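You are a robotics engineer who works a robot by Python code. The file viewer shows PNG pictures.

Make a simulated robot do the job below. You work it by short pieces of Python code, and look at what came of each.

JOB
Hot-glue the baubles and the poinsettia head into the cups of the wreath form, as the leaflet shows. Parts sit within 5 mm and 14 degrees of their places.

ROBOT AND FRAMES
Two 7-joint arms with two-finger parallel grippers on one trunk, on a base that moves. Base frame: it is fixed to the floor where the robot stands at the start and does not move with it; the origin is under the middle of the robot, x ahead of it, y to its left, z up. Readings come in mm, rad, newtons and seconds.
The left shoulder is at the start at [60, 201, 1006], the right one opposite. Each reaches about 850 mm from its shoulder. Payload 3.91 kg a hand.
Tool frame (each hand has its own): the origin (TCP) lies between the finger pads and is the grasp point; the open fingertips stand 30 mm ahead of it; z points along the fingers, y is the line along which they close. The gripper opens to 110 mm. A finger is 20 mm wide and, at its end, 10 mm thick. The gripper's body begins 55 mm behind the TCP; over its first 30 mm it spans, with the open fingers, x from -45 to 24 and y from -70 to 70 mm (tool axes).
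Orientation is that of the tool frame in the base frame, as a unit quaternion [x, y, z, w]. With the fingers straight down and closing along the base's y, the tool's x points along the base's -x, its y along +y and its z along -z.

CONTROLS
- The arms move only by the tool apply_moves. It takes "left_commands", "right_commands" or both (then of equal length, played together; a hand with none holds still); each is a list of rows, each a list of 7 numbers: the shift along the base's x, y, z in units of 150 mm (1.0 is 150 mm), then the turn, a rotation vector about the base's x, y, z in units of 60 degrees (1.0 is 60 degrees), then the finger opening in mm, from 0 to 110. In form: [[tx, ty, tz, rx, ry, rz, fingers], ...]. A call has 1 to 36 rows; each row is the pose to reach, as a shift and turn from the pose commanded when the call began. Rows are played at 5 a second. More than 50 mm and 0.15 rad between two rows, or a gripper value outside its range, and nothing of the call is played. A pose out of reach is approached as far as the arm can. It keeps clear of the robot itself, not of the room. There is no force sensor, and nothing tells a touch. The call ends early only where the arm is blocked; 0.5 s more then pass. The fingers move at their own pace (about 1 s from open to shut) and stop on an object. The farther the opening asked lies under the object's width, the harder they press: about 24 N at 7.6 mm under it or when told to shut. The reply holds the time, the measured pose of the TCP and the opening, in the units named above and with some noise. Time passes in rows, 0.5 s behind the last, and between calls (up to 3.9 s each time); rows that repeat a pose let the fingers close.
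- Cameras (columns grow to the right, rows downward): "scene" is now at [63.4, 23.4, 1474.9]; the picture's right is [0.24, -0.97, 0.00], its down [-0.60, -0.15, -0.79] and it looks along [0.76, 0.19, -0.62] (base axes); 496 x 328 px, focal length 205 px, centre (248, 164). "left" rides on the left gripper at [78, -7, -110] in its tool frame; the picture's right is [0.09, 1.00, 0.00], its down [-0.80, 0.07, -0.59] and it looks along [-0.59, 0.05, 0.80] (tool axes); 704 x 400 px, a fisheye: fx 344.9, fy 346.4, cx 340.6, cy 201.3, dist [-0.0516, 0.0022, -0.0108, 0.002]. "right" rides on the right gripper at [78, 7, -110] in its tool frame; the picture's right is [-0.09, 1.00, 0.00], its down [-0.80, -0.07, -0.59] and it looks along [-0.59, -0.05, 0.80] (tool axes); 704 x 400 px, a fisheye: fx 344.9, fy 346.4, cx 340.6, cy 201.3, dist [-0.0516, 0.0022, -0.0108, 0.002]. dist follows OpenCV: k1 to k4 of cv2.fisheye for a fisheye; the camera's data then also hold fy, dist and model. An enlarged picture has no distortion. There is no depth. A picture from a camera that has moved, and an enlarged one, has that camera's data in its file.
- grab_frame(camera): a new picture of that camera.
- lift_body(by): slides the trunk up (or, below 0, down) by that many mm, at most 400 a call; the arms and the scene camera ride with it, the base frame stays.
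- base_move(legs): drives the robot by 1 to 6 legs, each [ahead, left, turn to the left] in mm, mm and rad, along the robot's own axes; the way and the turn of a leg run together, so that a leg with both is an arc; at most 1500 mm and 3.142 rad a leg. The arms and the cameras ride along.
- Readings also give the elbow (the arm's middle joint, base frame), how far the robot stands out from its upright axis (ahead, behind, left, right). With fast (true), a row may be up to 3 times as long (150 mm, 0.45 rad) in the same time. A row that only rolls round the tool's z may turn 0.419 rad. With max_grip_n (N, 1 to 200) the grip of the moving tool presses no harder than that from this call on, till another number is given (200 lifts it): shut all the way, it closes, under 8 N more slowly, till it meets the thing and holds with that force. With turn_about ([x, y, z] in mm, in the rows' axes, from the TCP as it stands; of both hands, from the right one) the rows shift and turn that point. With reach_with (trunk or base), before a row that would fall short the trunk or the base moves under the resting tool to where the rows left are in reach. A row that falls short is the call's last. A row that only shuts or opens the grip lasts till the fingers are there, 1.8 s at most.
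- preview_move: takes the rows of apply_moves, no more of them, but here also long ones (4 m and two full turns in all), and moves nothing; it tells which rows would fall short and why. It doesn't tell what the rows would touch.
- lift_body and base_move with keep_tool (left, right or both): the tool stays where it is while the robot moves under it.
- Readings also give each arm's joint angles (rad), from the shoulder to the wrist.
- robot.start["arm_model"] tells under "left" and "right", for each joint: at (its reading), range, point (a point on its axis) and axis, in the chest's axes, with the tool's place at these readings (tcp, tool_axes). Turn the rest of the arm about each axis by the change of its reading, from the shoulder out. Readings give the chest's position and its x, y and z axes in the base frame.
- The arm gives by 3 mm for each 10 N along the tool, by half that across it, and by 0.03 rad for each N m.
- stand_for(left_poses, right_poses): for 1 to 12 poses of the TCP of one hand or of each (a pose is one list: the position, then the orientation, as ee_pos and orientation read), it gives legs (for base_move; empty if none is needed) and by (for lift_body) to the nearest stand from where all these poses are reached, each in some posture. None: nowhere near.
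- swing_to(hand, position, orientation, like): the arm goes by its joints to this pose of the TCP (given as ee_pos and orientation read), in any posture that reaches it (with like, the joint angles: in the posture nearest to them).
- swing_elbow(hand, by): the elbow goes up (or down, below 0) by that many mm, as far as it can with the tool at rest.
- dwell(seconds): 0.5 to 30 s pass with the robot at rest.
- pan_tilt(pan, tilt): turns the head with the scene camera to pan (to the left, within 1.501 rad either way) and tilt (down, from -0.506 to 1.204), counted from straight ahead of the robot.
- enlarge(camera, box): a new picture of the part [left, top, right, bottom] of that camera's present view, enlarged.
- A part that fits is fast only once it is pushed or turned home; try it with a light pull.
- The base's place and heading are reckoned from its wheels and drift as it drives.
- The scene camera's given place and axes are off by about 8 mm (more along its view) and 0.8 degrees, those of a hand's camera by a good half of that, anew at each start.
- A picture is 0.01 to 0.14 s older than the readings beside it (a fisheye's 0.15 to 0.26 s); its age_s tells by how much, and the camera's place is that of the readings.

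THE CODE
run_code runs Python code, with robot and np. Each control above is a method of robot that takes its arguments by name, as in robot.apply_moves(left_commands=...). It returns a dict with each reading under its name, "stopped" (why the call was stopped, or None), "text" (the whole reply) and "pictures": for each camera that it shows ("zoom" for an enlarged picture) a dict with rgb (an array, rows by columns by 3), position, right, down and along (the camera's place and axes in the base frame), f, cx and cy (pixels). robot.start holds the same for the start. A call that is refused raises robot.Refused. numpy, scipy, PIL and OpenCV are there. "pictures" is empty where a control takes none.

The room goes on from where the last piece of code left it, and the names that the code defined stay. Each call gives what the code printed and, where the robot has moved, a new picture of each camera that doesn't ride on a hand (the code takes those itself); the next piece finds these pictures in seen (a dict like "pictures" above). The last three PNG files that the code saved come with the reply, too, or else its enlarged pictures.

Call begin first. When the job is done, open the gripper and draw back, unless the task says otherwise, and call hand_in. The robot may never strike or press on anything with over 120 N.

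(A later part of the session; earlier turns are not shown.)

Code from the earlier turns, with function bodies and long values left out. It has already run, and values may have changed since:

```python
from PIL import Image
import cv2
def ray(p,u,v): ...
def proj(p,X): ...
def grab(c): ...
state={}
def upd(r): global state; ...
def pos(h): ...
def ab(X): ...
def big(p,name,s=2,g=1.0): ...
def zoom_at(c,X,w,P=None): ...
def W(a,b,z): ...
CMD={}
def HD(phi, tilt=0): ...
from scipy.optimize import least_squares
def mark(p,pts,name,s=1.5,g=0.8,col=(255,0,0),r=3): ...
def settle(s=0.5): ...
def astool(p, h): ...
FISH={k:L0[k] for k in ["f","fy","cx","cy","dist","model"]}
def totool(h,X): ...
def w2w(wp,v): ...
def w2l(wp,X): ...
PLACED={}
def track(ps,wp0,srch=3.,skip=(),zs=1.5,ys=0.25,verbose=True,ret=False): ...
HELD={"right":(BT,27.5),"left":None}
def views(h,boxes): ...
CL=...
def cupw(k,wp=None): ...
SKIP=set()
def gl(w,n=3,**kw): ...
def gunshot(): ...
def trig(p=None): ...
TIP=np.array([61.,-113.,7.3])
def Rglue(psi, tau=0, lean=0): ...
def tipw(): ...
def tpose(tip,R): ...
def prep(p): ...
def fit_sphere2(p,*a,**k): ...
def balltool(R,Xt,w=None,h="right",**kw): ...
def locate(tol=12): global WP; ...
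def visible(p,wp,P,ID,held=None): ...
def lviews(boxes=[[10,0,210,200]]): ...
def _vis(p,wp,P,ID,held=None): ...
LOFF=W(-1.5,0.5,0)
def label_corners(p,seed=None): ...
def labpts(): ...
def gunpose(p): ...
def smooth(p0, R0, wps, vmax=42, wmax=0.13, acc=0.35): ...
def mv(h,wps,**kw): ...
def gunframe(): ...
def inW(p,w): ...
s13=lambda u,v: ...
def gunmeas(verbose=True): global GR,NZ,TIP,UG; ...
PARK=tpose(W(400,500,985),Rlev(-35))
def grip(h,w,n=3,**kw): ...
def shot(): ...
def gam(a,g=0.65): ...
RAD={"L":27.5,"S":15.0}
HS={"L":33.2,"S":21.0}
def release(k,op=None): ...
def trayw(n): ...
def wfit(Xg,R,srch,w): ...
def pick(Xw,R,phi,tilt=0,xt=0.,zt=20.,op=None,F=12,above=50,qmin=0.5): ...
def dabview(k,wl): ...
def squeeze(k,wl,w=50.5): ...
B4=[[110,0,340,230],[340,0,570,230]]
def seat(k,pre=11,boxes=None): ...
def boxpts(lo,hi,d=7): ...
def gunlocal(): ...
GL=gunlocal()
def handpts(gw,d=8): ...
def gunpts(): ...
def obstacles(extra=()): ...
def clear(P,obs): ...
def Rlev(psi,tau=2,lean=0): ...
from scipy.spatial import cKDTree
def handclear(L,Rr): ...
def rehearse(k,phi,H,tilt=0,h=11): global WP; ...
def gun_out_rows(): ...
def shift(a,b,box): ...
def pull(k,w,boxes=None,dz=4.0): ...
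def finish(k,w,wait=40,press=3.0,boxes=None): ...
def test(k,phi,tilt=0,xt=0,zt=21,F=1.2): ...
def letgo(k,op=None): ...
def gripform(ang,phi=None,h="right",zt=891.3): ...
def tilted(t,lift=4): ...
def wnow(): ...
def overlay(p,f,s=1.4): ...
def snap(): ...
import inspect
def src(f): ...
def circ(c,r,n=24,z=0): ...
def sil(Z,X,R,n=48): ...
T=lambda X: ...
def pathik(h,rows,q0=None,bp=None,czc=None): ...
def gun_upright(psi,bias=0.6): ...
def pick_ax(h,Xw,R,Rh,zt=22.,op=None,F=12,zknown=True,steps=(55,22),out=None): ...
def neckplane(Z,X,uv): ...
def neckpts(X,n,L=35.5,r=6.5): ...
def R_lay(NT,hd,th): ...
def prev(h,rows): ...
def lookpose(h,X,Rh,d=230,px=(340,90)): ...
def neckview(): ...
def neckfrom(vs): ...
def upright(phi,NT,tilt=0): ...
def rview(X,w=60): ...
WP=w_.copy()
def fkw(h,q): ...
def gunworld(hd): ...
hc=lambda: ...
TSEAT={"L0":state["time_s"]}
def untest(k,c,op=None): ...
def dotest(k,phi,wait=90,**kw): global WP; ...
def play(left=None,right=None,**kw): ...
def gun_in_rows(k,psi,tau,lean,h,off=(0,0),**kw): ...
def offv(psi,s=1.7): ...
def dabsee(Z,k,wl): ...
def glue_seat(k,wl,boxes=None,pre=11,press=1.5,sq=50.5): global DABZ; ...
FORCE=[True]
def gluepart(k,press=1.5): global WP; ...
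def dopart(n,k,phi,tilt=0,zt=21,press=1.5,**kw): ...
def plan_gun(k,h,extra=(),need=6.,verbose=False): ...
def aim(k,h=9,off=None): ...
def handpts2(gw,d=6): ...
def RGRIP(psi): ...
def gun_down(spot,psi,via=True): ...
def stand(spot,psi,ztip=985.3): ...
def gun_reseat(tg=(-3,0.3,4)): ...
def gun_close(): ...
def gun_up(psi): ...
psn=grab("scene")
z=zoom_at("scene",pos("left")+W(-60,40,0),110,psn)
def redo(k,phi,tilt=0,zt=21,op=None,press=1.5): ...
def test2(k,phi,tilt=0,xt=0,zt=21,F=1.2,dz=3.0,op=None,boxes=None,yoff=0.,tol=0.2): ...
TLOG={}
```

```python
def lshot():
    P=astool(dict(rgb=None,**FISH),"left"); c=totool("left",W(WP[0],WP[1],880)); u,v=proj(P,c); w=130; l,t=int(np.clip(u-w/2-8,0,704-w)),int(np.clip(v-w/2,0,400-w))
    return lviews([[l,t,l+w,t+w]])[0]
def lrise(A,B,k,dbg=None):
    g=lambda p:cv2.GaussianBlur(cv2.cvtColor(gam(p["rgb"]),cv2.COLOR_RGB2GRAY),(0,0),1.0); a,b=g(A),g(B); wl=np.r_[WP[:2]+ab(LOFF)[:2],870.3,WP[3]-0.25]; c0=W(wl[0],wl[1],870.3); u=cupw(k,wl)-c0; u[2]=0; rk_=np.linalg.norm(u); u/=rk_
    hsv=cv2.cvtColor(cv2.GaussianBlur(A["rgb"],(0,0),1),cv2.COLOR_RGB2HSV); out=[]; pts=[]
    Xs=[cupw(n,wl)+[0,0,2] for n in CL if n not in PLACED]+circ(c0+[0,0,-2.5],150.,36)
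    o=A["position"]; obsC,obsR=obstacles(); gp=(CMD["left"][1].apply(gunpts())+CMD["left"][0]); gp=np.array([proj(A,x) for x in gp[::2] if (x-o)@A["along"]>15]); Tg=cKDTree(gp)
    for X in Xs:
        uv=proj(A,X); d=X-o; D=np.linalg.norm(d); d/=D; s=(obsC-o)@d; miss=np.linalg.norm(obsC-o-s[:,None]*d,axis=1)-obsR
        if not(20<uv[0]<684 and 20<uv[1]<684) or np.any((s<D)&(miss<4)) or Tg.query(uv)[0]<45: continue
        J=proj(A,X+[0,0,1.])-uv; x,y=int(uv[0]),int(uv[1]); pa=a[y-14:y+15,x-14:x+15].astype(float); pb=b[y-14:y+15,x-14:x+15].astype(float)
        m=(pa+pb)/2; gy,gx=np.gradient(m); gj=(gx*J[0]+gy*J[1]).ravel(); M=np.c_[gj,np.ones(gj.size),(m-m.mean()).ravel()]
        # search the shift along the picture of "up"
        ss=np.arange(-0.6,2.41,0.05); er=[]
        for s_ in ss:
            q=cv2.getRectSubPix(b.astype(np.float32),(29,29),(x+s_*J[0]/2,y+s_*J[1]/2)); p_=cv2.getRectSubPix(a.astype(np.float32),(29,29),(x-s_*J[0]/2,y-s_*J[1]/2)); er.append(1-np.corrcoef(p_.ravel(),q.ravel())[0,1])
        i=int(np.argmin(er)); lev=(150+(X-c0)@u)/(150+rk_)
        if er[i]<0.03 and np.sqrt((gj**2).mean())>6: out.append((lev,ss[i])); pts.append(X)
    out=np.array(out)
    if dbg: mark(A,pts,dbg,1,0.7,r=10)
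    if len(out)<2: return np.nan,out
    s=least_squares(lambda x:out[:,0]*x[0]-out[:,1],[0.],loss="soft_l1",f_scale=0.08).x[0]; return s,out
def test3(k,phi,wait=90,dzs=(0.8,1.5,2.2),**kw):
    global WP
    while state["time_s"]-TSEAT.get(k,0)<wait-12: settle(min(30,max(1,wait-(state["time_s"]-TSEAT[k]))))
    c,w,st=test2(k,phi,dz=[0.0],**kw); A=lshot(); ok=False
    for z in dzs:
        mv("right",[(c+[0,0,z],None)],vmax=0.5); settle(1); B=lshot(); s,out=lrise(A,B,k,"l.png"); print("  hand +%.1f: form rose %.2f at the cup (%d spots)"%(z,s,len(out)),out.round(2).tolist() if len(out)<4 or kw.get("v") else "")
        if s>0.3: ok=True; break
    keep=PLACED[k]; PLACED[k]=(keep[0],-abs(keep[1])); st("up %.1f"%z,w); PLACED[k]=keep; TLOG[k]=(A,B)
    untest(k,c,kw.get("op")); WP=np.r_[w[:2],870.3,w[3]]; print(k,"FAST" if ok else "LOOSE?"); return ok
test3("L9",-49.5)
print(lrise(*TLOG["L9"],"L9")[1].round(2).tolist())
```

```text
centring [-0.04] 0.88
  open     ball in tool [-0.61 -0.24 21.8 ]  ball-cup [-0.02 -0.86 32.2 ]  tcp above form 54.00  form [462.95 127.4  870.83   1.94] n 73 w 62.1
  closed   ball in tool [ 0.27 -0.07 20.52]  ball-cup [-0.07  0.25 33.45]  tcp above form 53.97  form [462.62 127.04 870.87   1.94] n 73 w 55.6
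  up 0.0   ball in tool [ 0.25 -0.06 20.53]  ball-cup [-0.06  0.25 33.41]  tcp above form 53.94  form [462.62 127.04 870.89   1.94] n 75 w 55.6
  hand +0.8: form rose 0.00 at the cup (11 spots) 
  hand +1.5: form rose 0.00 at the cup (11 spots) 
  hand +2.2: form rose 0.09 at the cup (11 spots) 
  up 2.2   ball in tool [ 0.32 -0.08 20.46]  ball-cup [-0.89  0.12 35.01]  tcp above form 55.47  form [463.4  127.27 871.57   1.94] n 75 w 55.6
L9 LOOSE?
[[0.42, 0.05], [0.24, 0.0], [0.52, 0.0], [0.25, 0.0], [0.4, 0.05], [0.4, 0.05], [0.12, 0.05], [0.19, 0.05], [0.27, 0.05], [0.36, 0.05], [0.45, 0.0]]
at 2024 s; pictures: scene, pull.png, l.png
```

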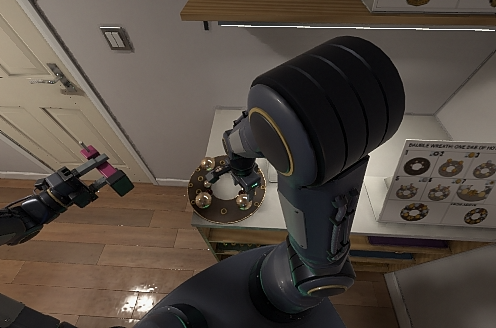

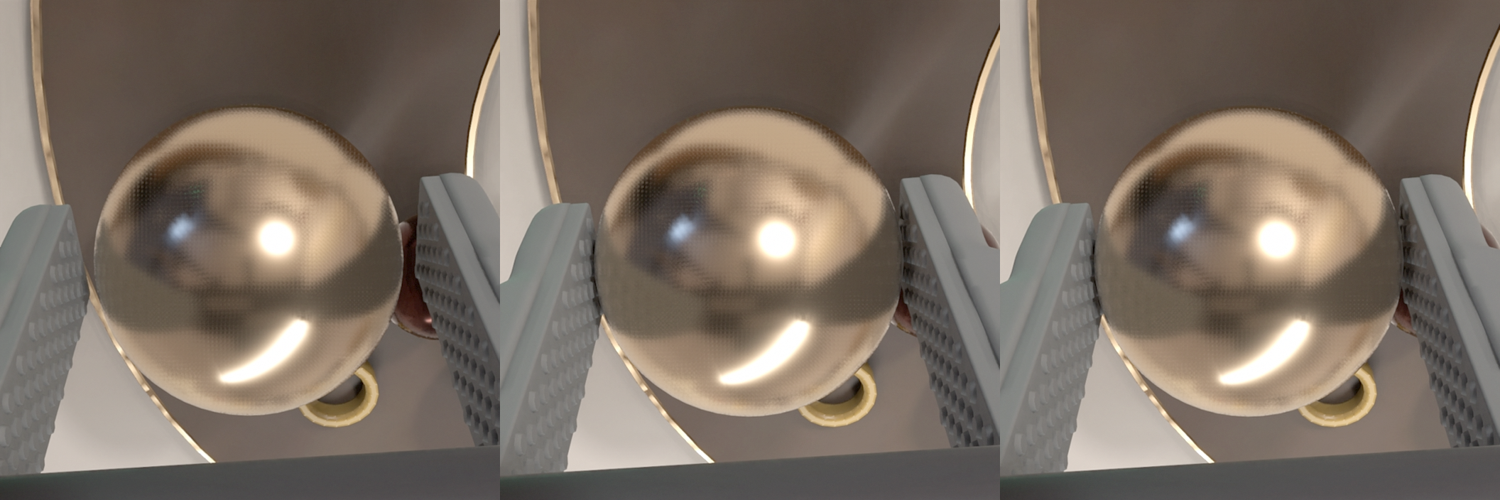

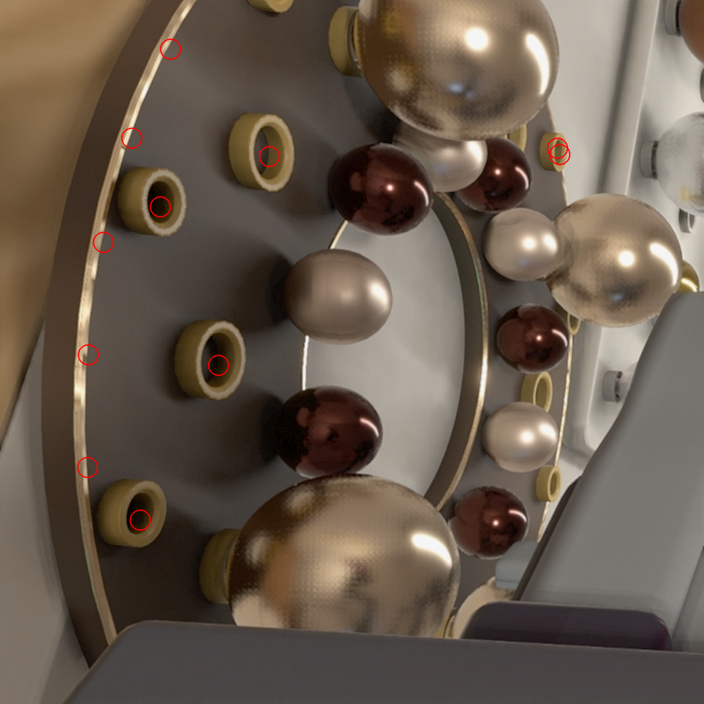

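```python
c,w,st=test2("L9",-49.5,dz=[0.0]); A=lshot(); keep=PLACED["L9"]
for z in (1.5,3.0,4.0):
    mv("right",[(c+[0,0,z],None)],vmax=1); settle(1); B=lshot(); s,out=lrise(A,B,"L9"); print("  hand +%.1f: form rose %.2f"%(z,s),out.round(2).tolist(),"pos lag",(pos("right")-CMD["right"][0]).round(1))
    PLACED["L9"]=(keep[0],-27.5); w,_=st("up %.1f"%z,w); PLACED["L9"]=keep
untest("L9",c)
```

```text
centring [-0.07] 0.88
  open     ball in tool [ 0.69 -0.15 20.77]  ball-cup [-1.11  0.34 33.41]  tcp above form 54.18  form [463.4  127.41 870.35   1.92] n 73 w 62.5
  closed   ball in tool [ 0.75 -0.07 20.37]  ball-cup [-1.01  0.53 34.18]  tcp above form 54.55  form [463.37 127.39 869.97   2.01] n 74 w 55.4
  up 0.0   ball in tool [ 0.77 -0.08 20.35]  ball-cup [-1.04  0.53 34.19]  tcp above form 54.55  form [463.37 127.39 869.98   2.01] n 75 w 55.4
  hand +1.5: form rose -0.01 [[0.42, 0.0], [0.24, 0.0], [0.52, 0.0], [0.25, -0.05], [0.4, 0.0], [0.4, 0.0], [0.12, 0.0], [0.19, 0.0], [0.27, 0.0], [0.36, 0.0], [0.45, 0.0]] pos lag [ 0.4 -0.7  0.2]
  up 1.5   ball in tool [ 0.73 -0.08 20.39]  ball-cup [-1.07  0.41 35.03]  tcp above form 55.42  form [463.36 127.52 870.6    2.05] n 79 w 55.4
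  hand +3.0: form rose -0.03 [[0.42, -0.05], [0.24, 0.0], [0.52, 0.0], [0.25, -0.05], [0.4, 0.0], [0.4, 0.0], [0.12, 0.0], [0.19, 0.0], [0.27, -0.05], [0.36, 0.0], [0.45, 0.0]] pos lag [ 0.1 -0.4 -0.4]
  up 3.0   ball in tool [ 0.74 -0.08 20.42]  ball-cup [-0.85  0.33 35.9 ]  tcp above form 56.32  form [463.13 127.62 871.2    2.07] n 79 w 55.4
  hand +4.0: form rose 0.00 [[0.42, 0.0], [0.24, 0.0], [0.52, 0.0], [0.25, 0.0], [0.4, 0.0], [0.4, 0.0], [0.12, 0.0], [0.19, 0.0], [0.27, 0.0], [0.36, 0.0], [0.45, 0.0]] pos lag [-1.5 -1.2  0.3]
  up 4.0   ball in tool [ 0.73 -0.06 20.42]  ball-cup [-1.31  0.21 37.17]  tcp above form 57.59  form [463.64 127.7  870.94   2.04] n 85 w 55.4
at 2045 s; pictures: scene, pull.png
```

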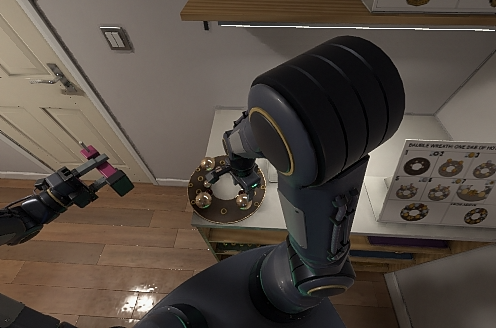

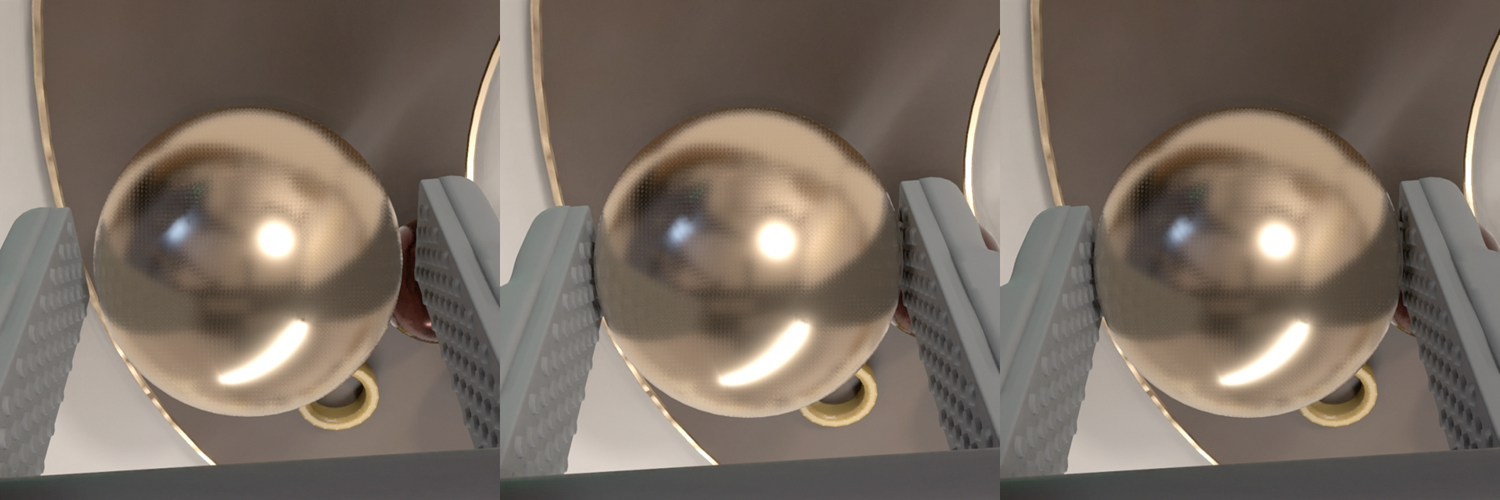

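```python
def test4(k,phi,wait=90,dzs=(1.5,2.5,3.5,4.5),stop=0.35,**kw):
    global WP
    while state["time_s"]-TSEAT.get(k,0)<wait-12: settle(min(30,max(1,wait-(state["time_s"]-TSEAT[k]))))
    c,w,st=test2(k,phi,dz=[0.0],**kw); A=lshot(); ok=False; keep=PLACED[k]; w0=w.copy()
    for z in dzs:
        mv("right",[(c+[0,0,z],None)],vmax=0.7); settle(1); B=lshot(); s,out=lrise(A,B,k); print("  hand +%.1f: form rose %.2f (%d spots, median shift %.2f)"%(z,s,len(out),np.median(out[:,1]) if len(out) else np.nan))
        PLACED[k]=(keep[0],-abs(keep[1])); w,_=st("up %.1f"%z,w); PLACED[k]=keep
        if s>stop: ok=True; break
    TLOG[k]=(A,B); untest(k,c,kw.get("op")); WP=np.r_[w0[:2],870.3,w0[3]]; print(k,"FAST" if ok else "LOOSE?"); return ok
test4("L6",43.5)
```

```text
centring [0.03] 0.88
  open     ball in tool [-0.55 -0.13 21.86]  ball-cup [ 0.65  0.55 32.72]  tcp above form 54.57  form [463.56 126.84 870.77   1.99] n 173 w 62.6
  closed   ball in tool [ 0.28 -0.11 20.71]  ball-cup [-0.1   0.16 33.75]  tcp above form 54.46  form [463.39 126.58 870.88   2.11] n 172 w 55.3
  up 0.0   ball in tool [ 0.26 -0.11 20.73]  ball-cup [-0.09  0.18 33.74]  tcp above form 54.47  form [463.41 126.58 870.87   2.11] n 173 w 55.3
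  hand +1.5: form rose 1.17 (11 spots, median shift 0.10)
  up 1.5   ball in tool [-0.53 -0.16 21.67]  ball-cup [ 0.38  0.69 33.54]  tcp above form 55.21  form [463.63 126.5  871.63   2.1 ] n 178 w 55.3
L6 FAST
at 2067 s; pictures: scene, pull.png
```

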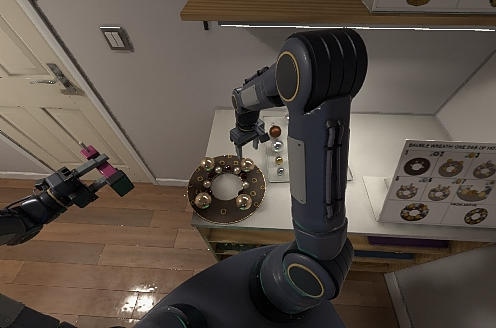

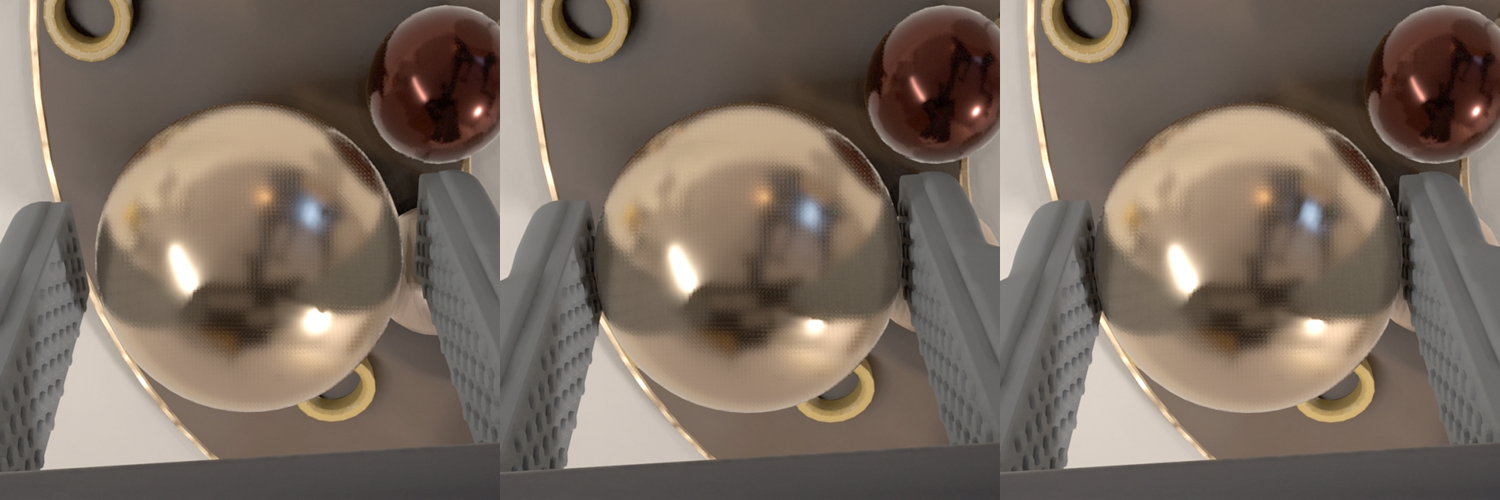

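```python
print(lrise(*TLOG["L6"],"L6")[1].round(2).tolist())
test4("L3",-43.5); print(lrise(*TLOG["L3"],"L3")[1].round(2).tolist())
test4("L0",49.5); print(lrise(*TLOG["L0"],"L0")[1].round(2).tolist())
```

```text
[[0.19, 0.15], [0.34, 0.4], [0.04, -0.05], [0.16, 0.05], [1.1, 1.35], [1.14, 1.4], [0.25, 0.25], [0.17, 0.1], [0.11, -0.05], [0.06, -0.15], [0.02, -0.2]]
  centring [ 0.68  0.68 -0.48  0.34 -0.15] 0.97
  open     ball in tool [ 1.41 -0.23 20.11]  ball-cup [ 0.56  2.02 33.7 ]  tcp above form 53.80  form [462.31 129.09 870.4    2.05] n 216 w 62.2
  closed   ball in tool [ 0.55 -0.15 20.23]  ball-cup [ 0.55  2.   33.85]  tcp above form 54.08  form [462.9  128.55 870.13   2.01] n 217 w 55.6
  up 0.0   ball in tool [ 0.57 -0.14 20.2 ]  ball-cup [ 0.54  2.02 33.87]  tcp above form 54.07  form [462.91 128.54 870.13   2.01] n 214 w 55.6
  hand +1.5: form rose -0.14 (9 spots, median shift -0.10)
  up 1.5   ball in tool [ 0.55 -0.12 21.26]  ball-cup [ 0.57  1.98 33.65]  tcp above form 54.91  form [462.89 128.56 870.79   2.02] n 219 w 55.6
  hand +2.5: form rose 0.73 (9 spots, median shift 0.65)
  up 2.5   ball in tool [ 0.57 -0.03 21.5 ]  ball-cup [ 0.52  1.97 34.04]  tcp above form 55.54  form [462.92 128.73 871.16   1.96] n 224 w 55.6
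L3 FAST
[[0.78, 0.55], [0.94, 0.7], [0.69, 0.5], [0.95, 0.7], [1.07, 0.75], [1.01, 0.75], [0.94, 0.65], [0.85, 0.65], [0.76, 0.6]]
  centring [0.64 0.66 0.19] 0.9
  open     ball in tool [ 0.05  0.1  20.79]  ball-cup [-0.46 -0.15 34.01]  tcp above form 54.81  form [462.77 127.78 869.71   2.03] n 126 w 61.6
  closed   ball in tool [ 0.51 -0.07 20.5 ]  ball-cup [-0.43 -0.12 33.55]  tcp above form 54.05  form [462.68 127.15 870.46   2.  ] n 115 w 55.5
  up 0.0   ball in tool [ 0.51 -0.07 20.49]  ball-cup [-0.41 -0.12 33.55]  tcp above form 54.04  form [462.67 127.16 870.48   2.  ] n 113 w 55.5
  hand +1.5: form rose 0.32 (11 spots, median shift 0.30)
  up 1.5   ball in tool [ 0.55 -0.13 20.55]  ball-cup [-0.47 -0.07 34.15]  tcp above form 54.71  form [462.69 126.99 871.31   1.97] n 118 w 55.5
  hand +2.5: form rose 1.77 (6 spots, median shift 1.48)
  up 2.5   ball in tool [ 0.5  -0.08 20.75]  ball-cup [-0.45  0.02 35.44]  tcp above form 56.18  form [462.85 127.22 870.83   2.13] n 122 w 55.1
L0 FAST
[[0.94, 1.65], [0.78, 1.15], [0.04, -0.05], [0.01, 0.0], [0.85, 1.75], [1.01, 1.85], [1.11, 1.95]]
at 2117 s; pictures: scene, pull.png
```

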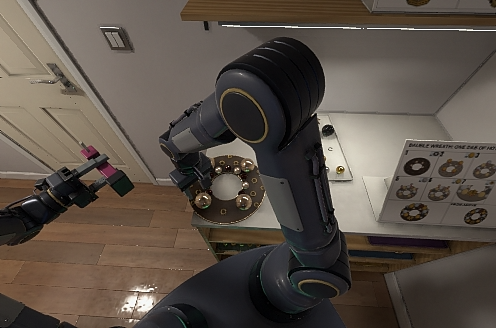

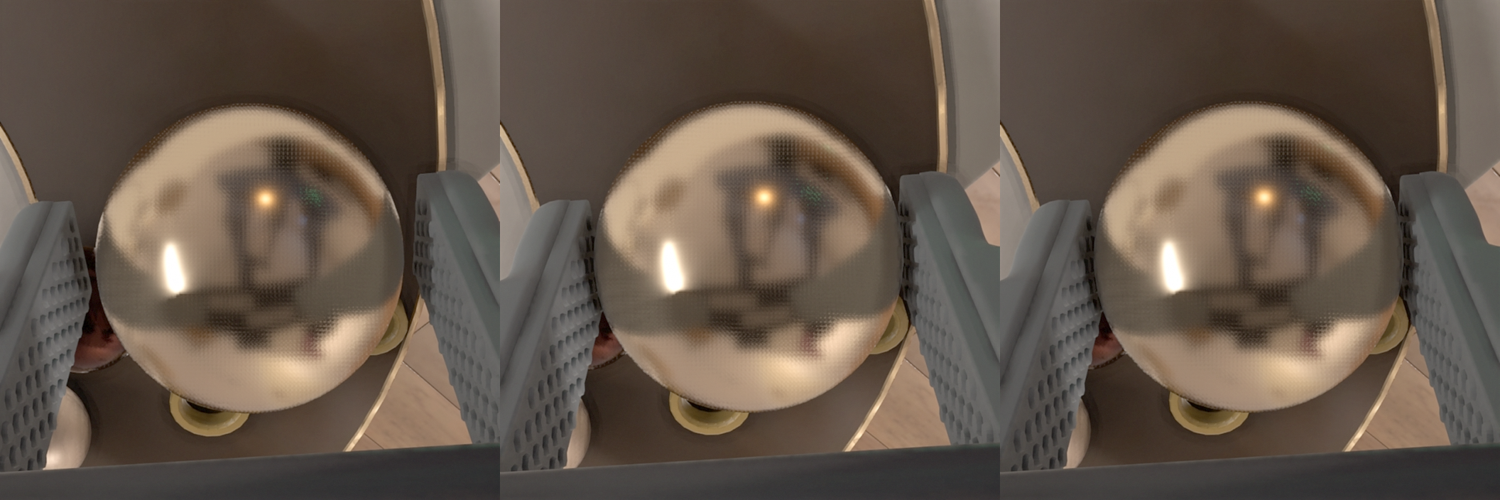

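```python
def test5(k,phi,wait=90,dzs=(0.6,1.1,1.6,2.1,2.6,3.1,3.6),stop=0.15,**kw):
    global WP
    while state["time_s"]-TSEAT.get(k,0)<wait-12: settle(min(30,max(1,wait-(state["time_s"]-TSEAT[k]))))
    c,w,st=test2(k,phi,dz=[],**kw); A=lshot(); ok=False; w0=w.copy(); ss=[]
    for z in dzs:
        play(right=[(c+[0,0,z],CMD["right"][1])]); settle(0.5); B=lshot(); s,out=lrise(A,B,k); ss.append((z,round(float(s),2)))
        if s>stop: ok=True; break
    TLOG[k]=(A,B); play(right=[(c+[0,0,z/2],CMD["right"][1]),(c,CMD["right"][1])]); print("  hand/form rise",ss,len(out),out.round(2).tolist()[:12])
    untest(k,c,kw.get("op")); WP=np.r_[w0[:2],870.3,w0[3]]; print(k,"FAST" if ok else "LOOSE"); return ok
s_=inspect.getsource(test2).replace("Zs.append(Z2); Image.fromarray(np.hstack([gam(Z[\"rgb\"]) for Z in Zs])).resize((1500,500)).save(\"pull.png\"); TLOG[k]=log","pass"); exec(s_)
test5("L0",49.5)
```

```text
centring [0.12] 0.85
  open     ball in tool [ 1.5  -0.09 20.38]  ball-cup [-0.52 -0.08 33.65]  tcp above form 54.02  form [462.4  127.09 870.02   2.  ] n 120 w 62.3
  closed   ball in tool [ 1.01 -0.09 20.29]  ball-cup [-0.81 -0.18 33.93]  tcp above form 54.22  form [462.9  127.58 869.82   1.96] n 111 w 55.2
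  hand/form rise [(0.6, -0.0), (1.1, 0.0), (1.6, -0.05), (2.1, 0.05), (2.6, -0.04), (3.1, -0.03), (3.6, -0.05)] 11 [[0.94, -0.05], [0.78, -0.05], [1.1, 0.0], [0.95, -0.05], [0.04, 0.0], [0.01, 0.0], [0.85, -0.05], [0.94, -0.05], [1.01, -0.05], [1.07, -0.05], [1.11, -0.05]]
L0 LOOSE
at 2139 s; pictures: scene, 2486_zoom.png, 2489_zoom.png, 2492_zoom.png
```

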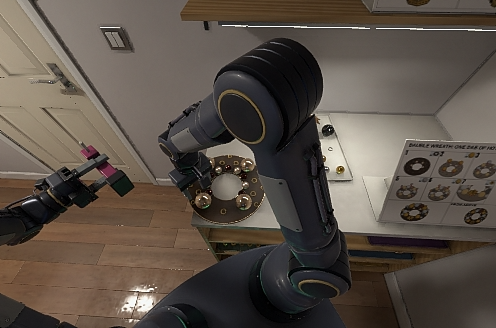

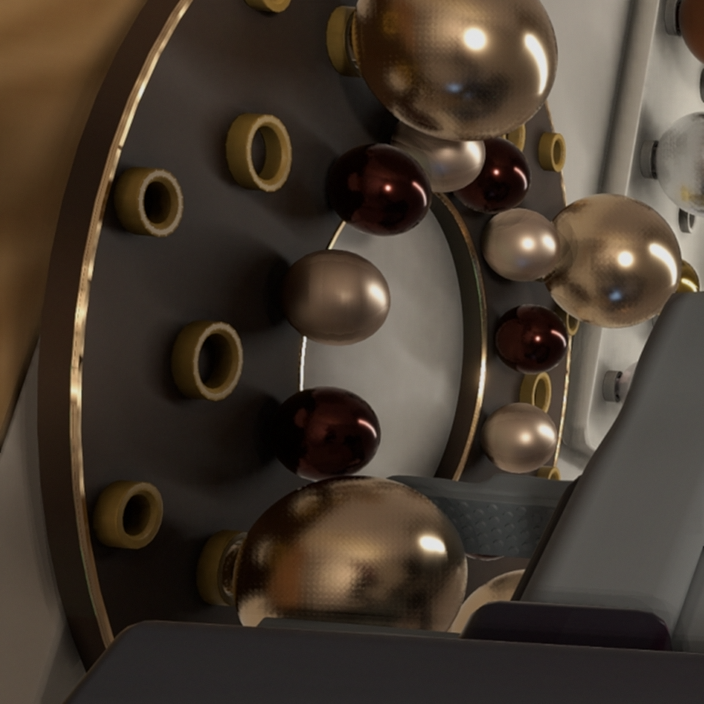

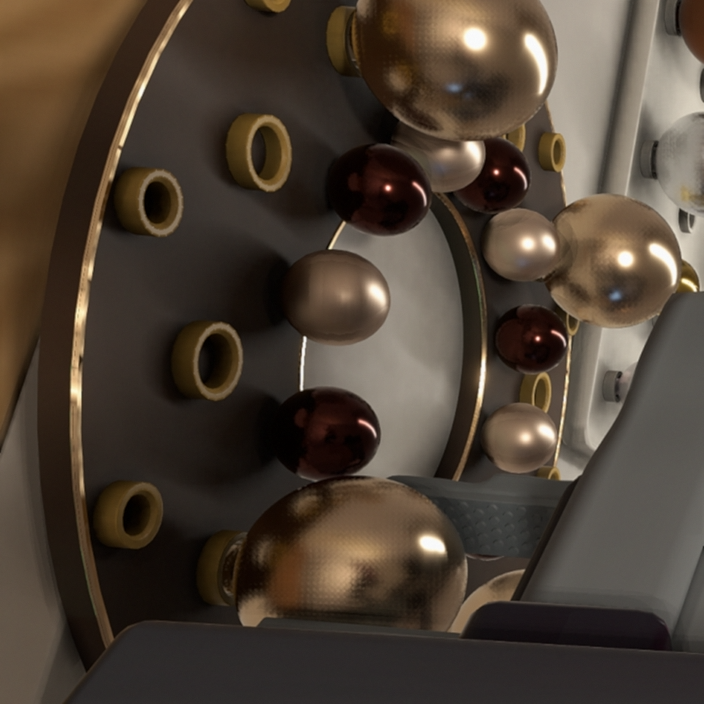

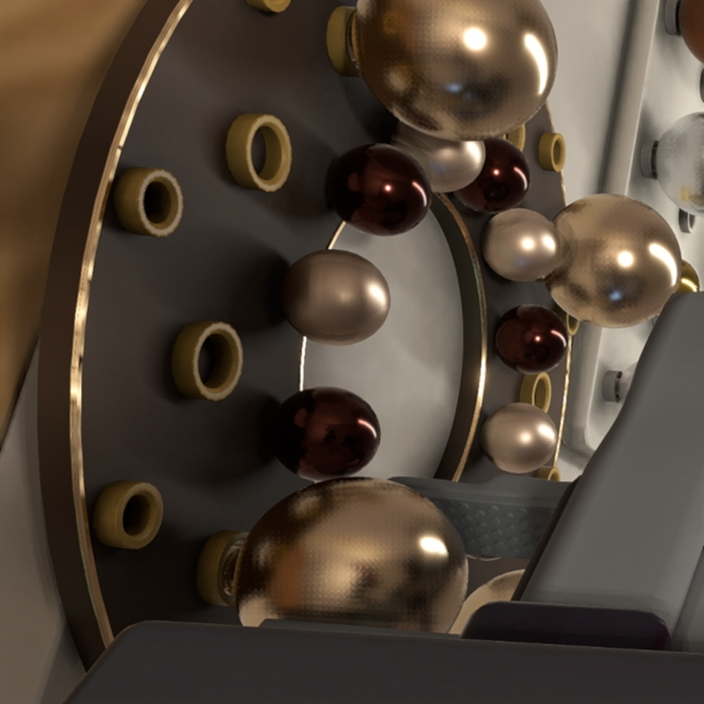

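```python
redo("L0",49.5)
import shutil; shutil.copy("dab.png","dab0.png")
redo("L9",-49.5)
```

```text
hover [376.233 196.079 903.094] [376.118 195.962 903.5  ] 0.88
 at [375.722 195.658 903.944] [0.136 0.086 0.001] 0.93
 held [ 0.467 -0.058 19.771] 0.98 54.6 54.6
 in hand [ 0.452 -0.084 19.872] 0.98
  part-cup [  0.146   0.023 120.076] wp [462.645 127.505 870.052   1.919] n 383 frac 0.89 rms 1.16
 gun plan (-40, 0, 0, 11.1)
 gun tip [  82.125 -108.049    1.512] rot [ 2.3 -1.2  7.5] res 0.85 w 55.8
 tip-cup [-1.651  0.691 37.441] wl [462.598 128.276 870.697   1.622] 215 0.63 1.86 lag [ 1.   0.  -0.5]
 tip-cup [-0.273  1.245 10.237] wl [462.959 127.447 869.585   1.713] 235 0.76 1.55 lag [-1.   1.5 -0. ]
 tip-cup [ 0.104 -0.348  9.169] wl [462.789 127.698 869.337   1.714] 240 0.79 1.49 lag [ 0.2  1.  -0.3]
 rows 11 11 hand clearance 43
 dab seen (np.float64(0.22199488491048594), array([1.1, 0.7])) (np.float64(0.22226973402890618), array([0.9, 0.3])) w 52.8
  part-cup [-0.504  0.179 44.188] wp [463.194 127.44  870.064   1.97 ] n 147 frac 0.92 rms 1.09
LAG right [-1.831  0.897  6.564]
  part-cup [-1.049  2.006 35.471] wp [464.326 125.607 866.293   2.07 ] n 99 frac 0.85 rms 1.08
 squeeze 0.9 s; seated 5.0 s after its end lag [-2.048  0.95   6.264] gun w 55.6
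track [462.582 127.428 869.895   1.951] n 459/509 rms 1.20
 placed L0 free [-3.891 -1.408 42.713] at seat z [-1.66   0.896 33.2  ] 0.57
 gun tip [  82.899 -107.783    1.146] rot [ 2.6 -0.9  7.8] res 0.88 w 55.6
[ 1.483 -1.977  5.097]
 hover [380.743  53.872 901.694] [380.324  54.435 903.5  ] 0.78
 at [380.676  54.845 903.583] [ 0.063  0.659 -0.004] 0.86
 at [380.508  54.287 904.074] [-0.615 -0.517  0.004] 0.87
 held [ 0.054  0.006 20.494] 0.97 54.8 54.8
 in hand [ 0.015 -0.054 20.646] 0.97
  part-cup [  2.231  -3.917 118.649] wp [462.127 129.318 870.705   1.97 ] n 344 frac 0.92 rms 1.13
 gun plan (-70, 0, 0, 11.0)
 gun tip [  83.888 -107.258    1.069] rot [ 2.4 -0.4  8.3] res 0.86 w 55.6
 tip-cup [-2.894  2.985 37.873] wl [464.01  126.71  869.354   1.7  ] 106 0.98 1.02 lag [-0.8 -0.4  0. ]
 tip-cup [ -8.823 -10.346   1.355] wl [462.515 127.417 868.141   1.681] 102 0.96 1.06 lag [1.2 1.  1.9]
Traceback (most recent call last):
  File "code176", line 3, in <module>
    redo("L9",-49.5)
    ~~~~^^^^^^^^^^^^
  File "code169", line 4, in redo
    try: gluepart(k,press)
         ~~~~~~~~^^^^^^^^^
  File "code161", line 48, in gluepart
    p,wl=aim(k,h=9)
         ~~~^^^^^^^
  File "code165", line 9, in aim
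    if n<30 or fr<0.4 or np.hypot(*e[:2])>12 or abs(wl[2]-870)>3.2: drawtrack(ps[0],wl,"err.png"); raise RuntimeError("aim lost")
                                                                                                   ^^^^^^^^^^^^^^^^^^^^^^^^^^^^^^
RuntimeError: aim lost
at 2194 s; pictures: scene, r.png, dab0.png, err.png
```

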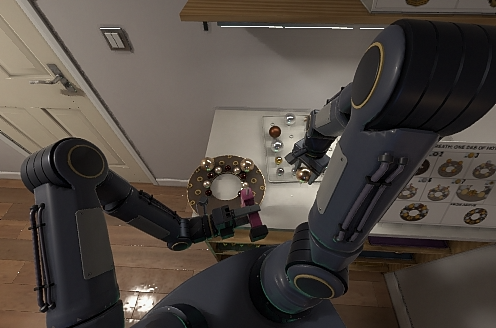

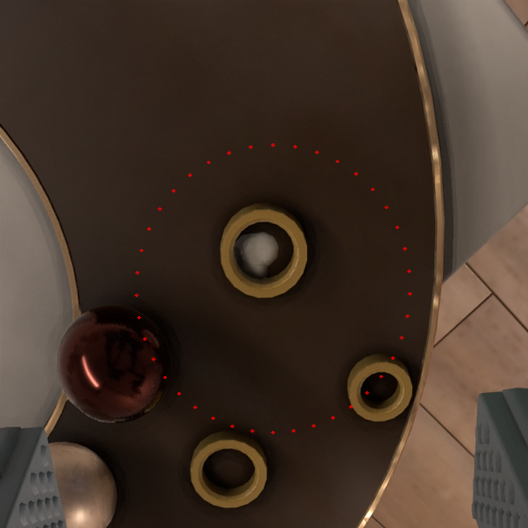

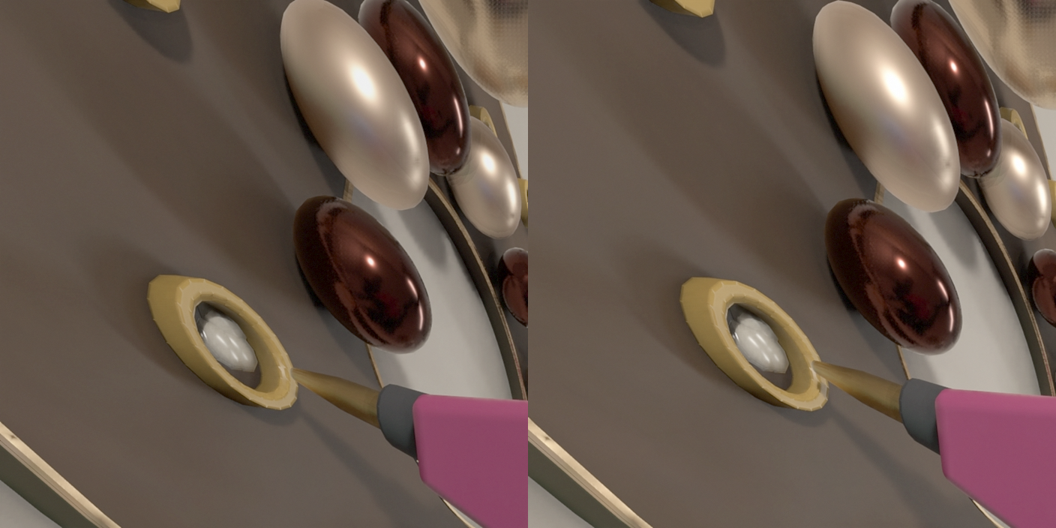

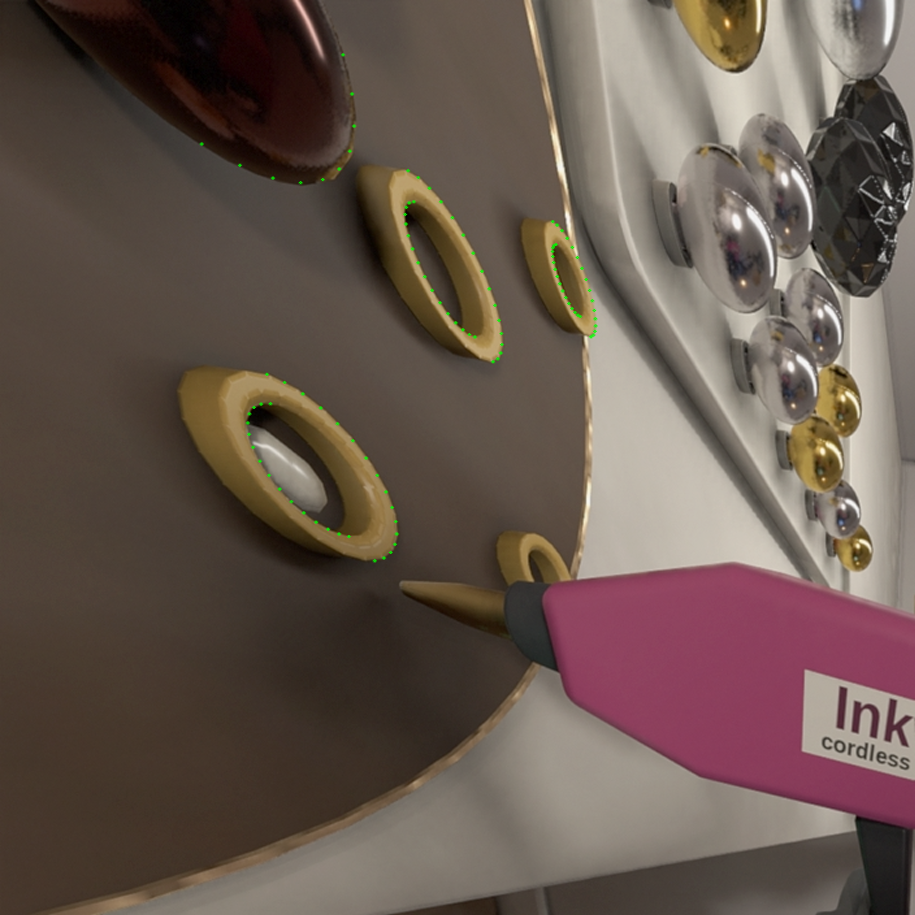

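```python
PLACED.pop("L0",None); gunmeas(); Pg=CMD["left"][1].apply(GL@GR.T+TIP)+CMD["left"][0]; foot=Pg[GL[:,1]<-100]; i=foot[:,2].argmin(); print("foot lowest",ab(foot[i]),"tcp",ab(pos("left")))
psn=grab("scene"); z=zoom_at("scene",foot[i],90,psn); mark(z,[foot[i]],"r.png",1.7,0.6,r=6)
mv("left",[(CMD["left"][0]+[0,0,85],None)],vmax=15,acc=0.2); settle(); gunmeas()
mv("left",[PARK],vmax=36,wmax=0.06,acc=0.25); settle(); gunmeas(); print(hc(),ab(pos("left")-CMD["left"][0]))
big(grab("scene"),"s.png",2.2,0.8)
upd(robot.pan_tilt(pan=0.7,tilt=1.1)); big(grab("scene"),"l.png",2.2,0.8)
```

```text
gun tip [  71.028 -116.17     6.276] rot [ 0.9 -2.8 -0.3] res 0.85 w 56.1
foot lowest [247.756 -21.263 920.757] tcp [302.511  25.226 988.1  ]
 gun tip [  78.076 -113.373    2.892] rot [ 2.3 -2.2  2.7] res 0.88 w 55.1
 gun tip [  78.677 -113.113    3.376] rot [ 2.1 -2.   2.9] res 0.91 w 55.1
[ 6.547 -0.715  5.175] [ 0.394  0.678 -0.642]
at 2203 s; pictures: scene, r.png, s.png, l.png
```

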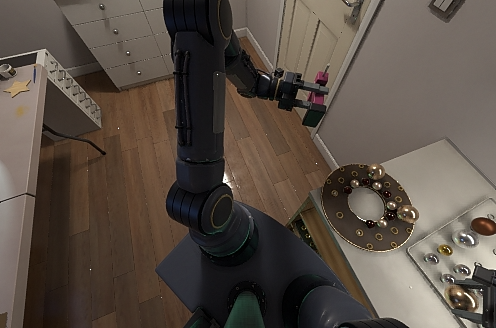

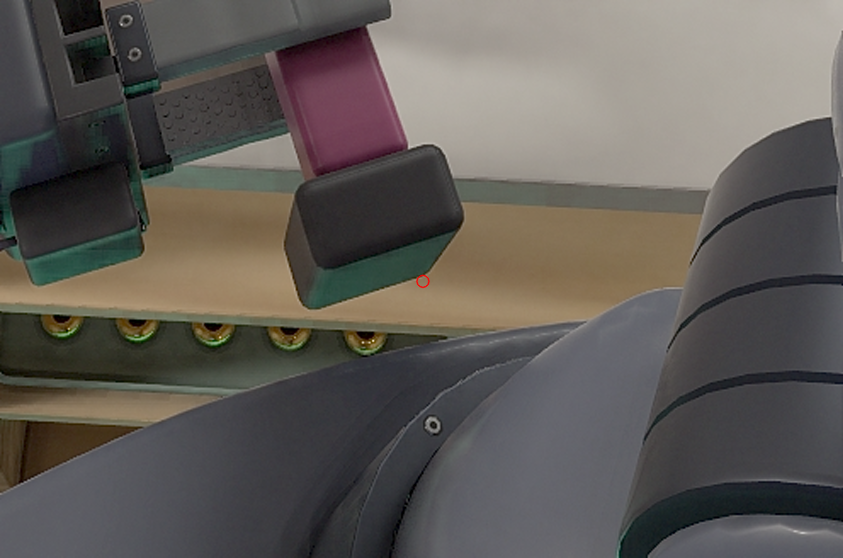

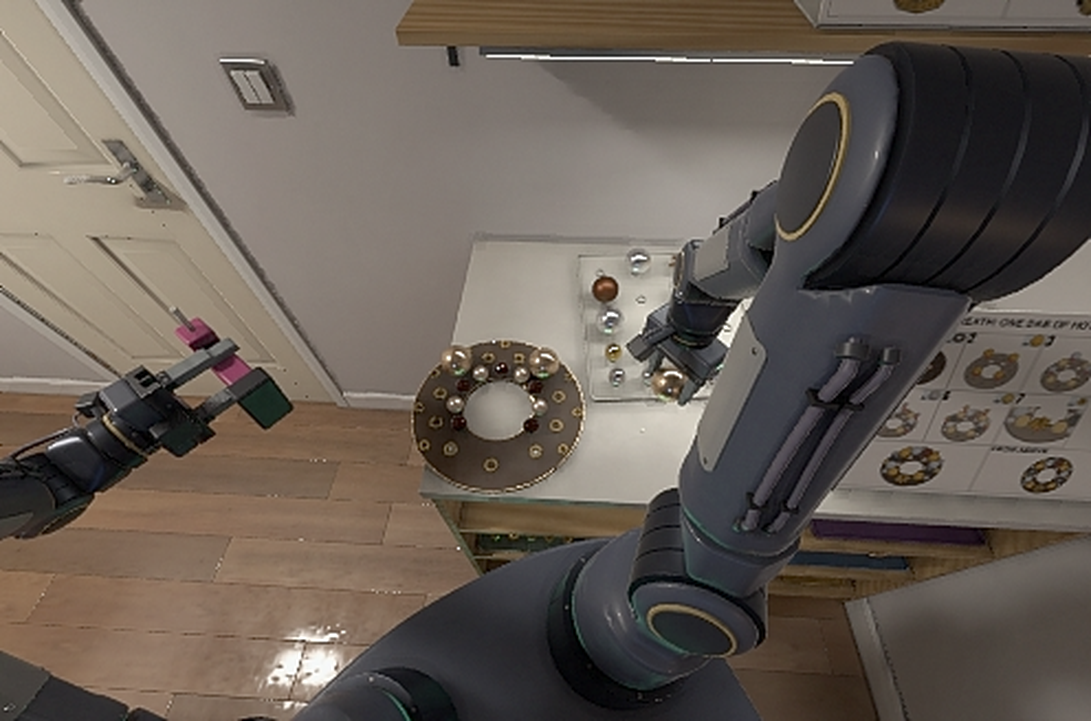

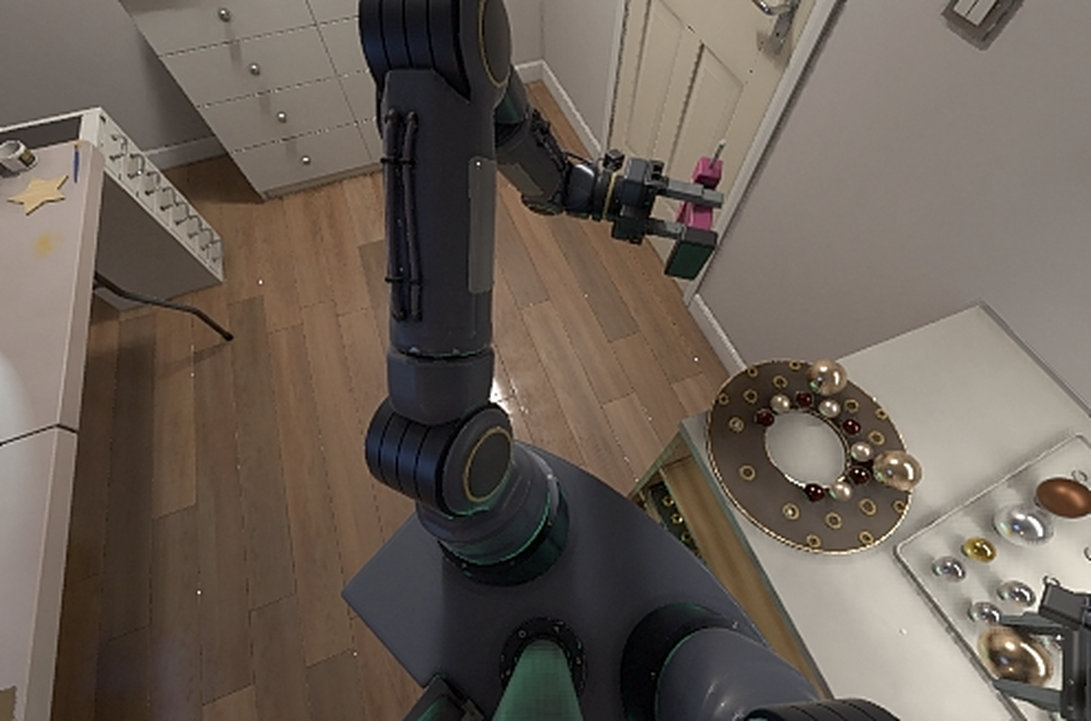

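```python
big(grab("left"),"r.png",2,0.6)
upd(robot.pan_tilt(pan=1.5,tilt=1.2)); a=grab("scene")
upd(robot.pan_tilt(pan=-1.5,tilt=1.2)); b=grab("scene")
big(a,"l.png",2.2,0.6); big(b,"s.png",2.2,0.6)
upd(robot.pan_tilt(pan=-0.452,tilt=0.949))
```

```text
at 2209 s; pictures: scene, r.png, l.png, s.png
```

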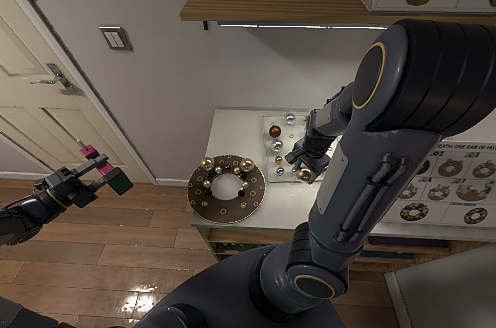

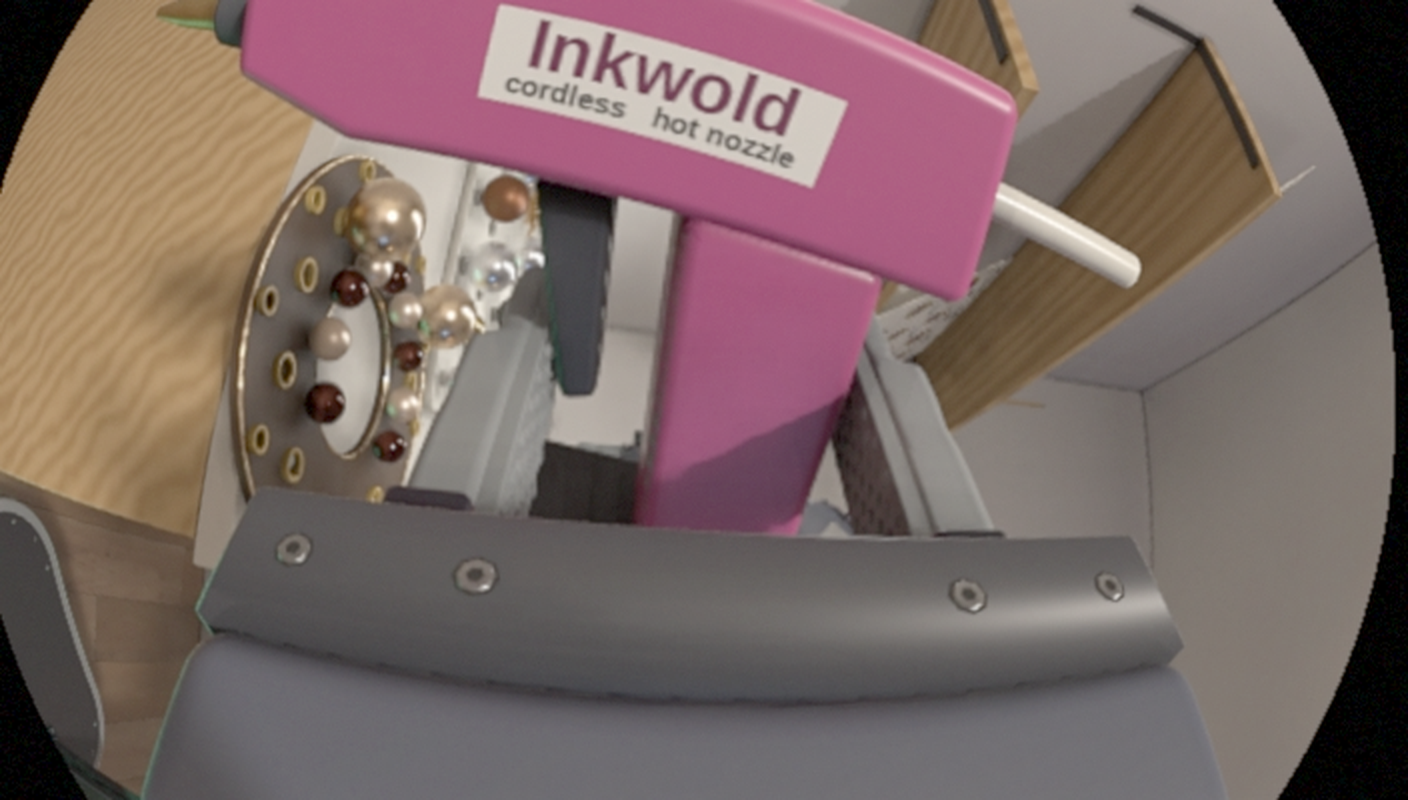

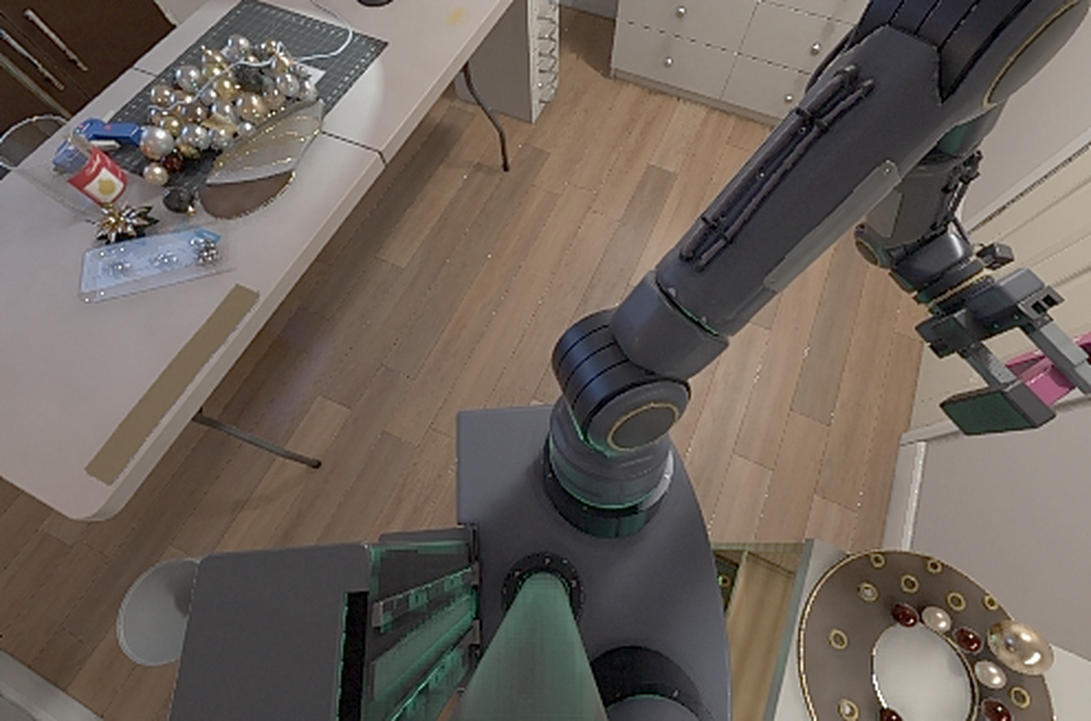

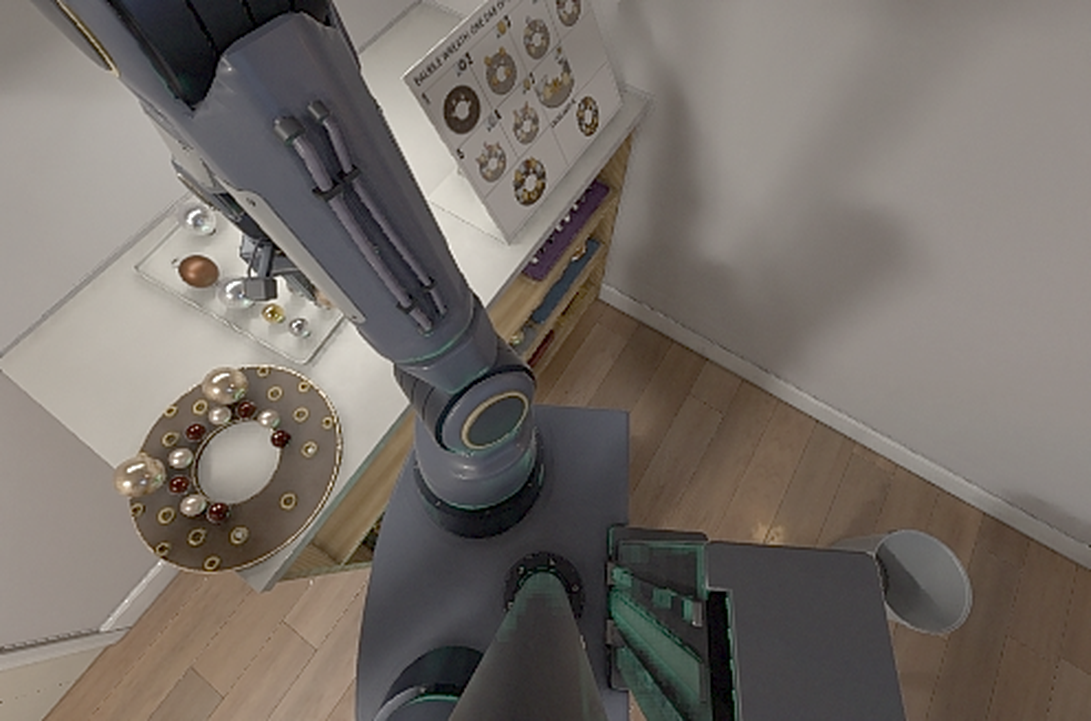

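```python
Pl=lviews([None])[0]; o,d=ray(Pl,235,150); print(ab(o),ab(d))
for D in (230,260,300): print(D,ab(o+d*D))
```

```text
[ 318.302  564.139 1088.567] [ 0.406 -0.868 -0.285]
230 [ 411.716  364.44  1023.039]
260 [ 423.901  338.392 1014.492]
300 [ 440.147  303.662 1003.096]
at 2209 s; pictures: none, as the robot has not moved
```

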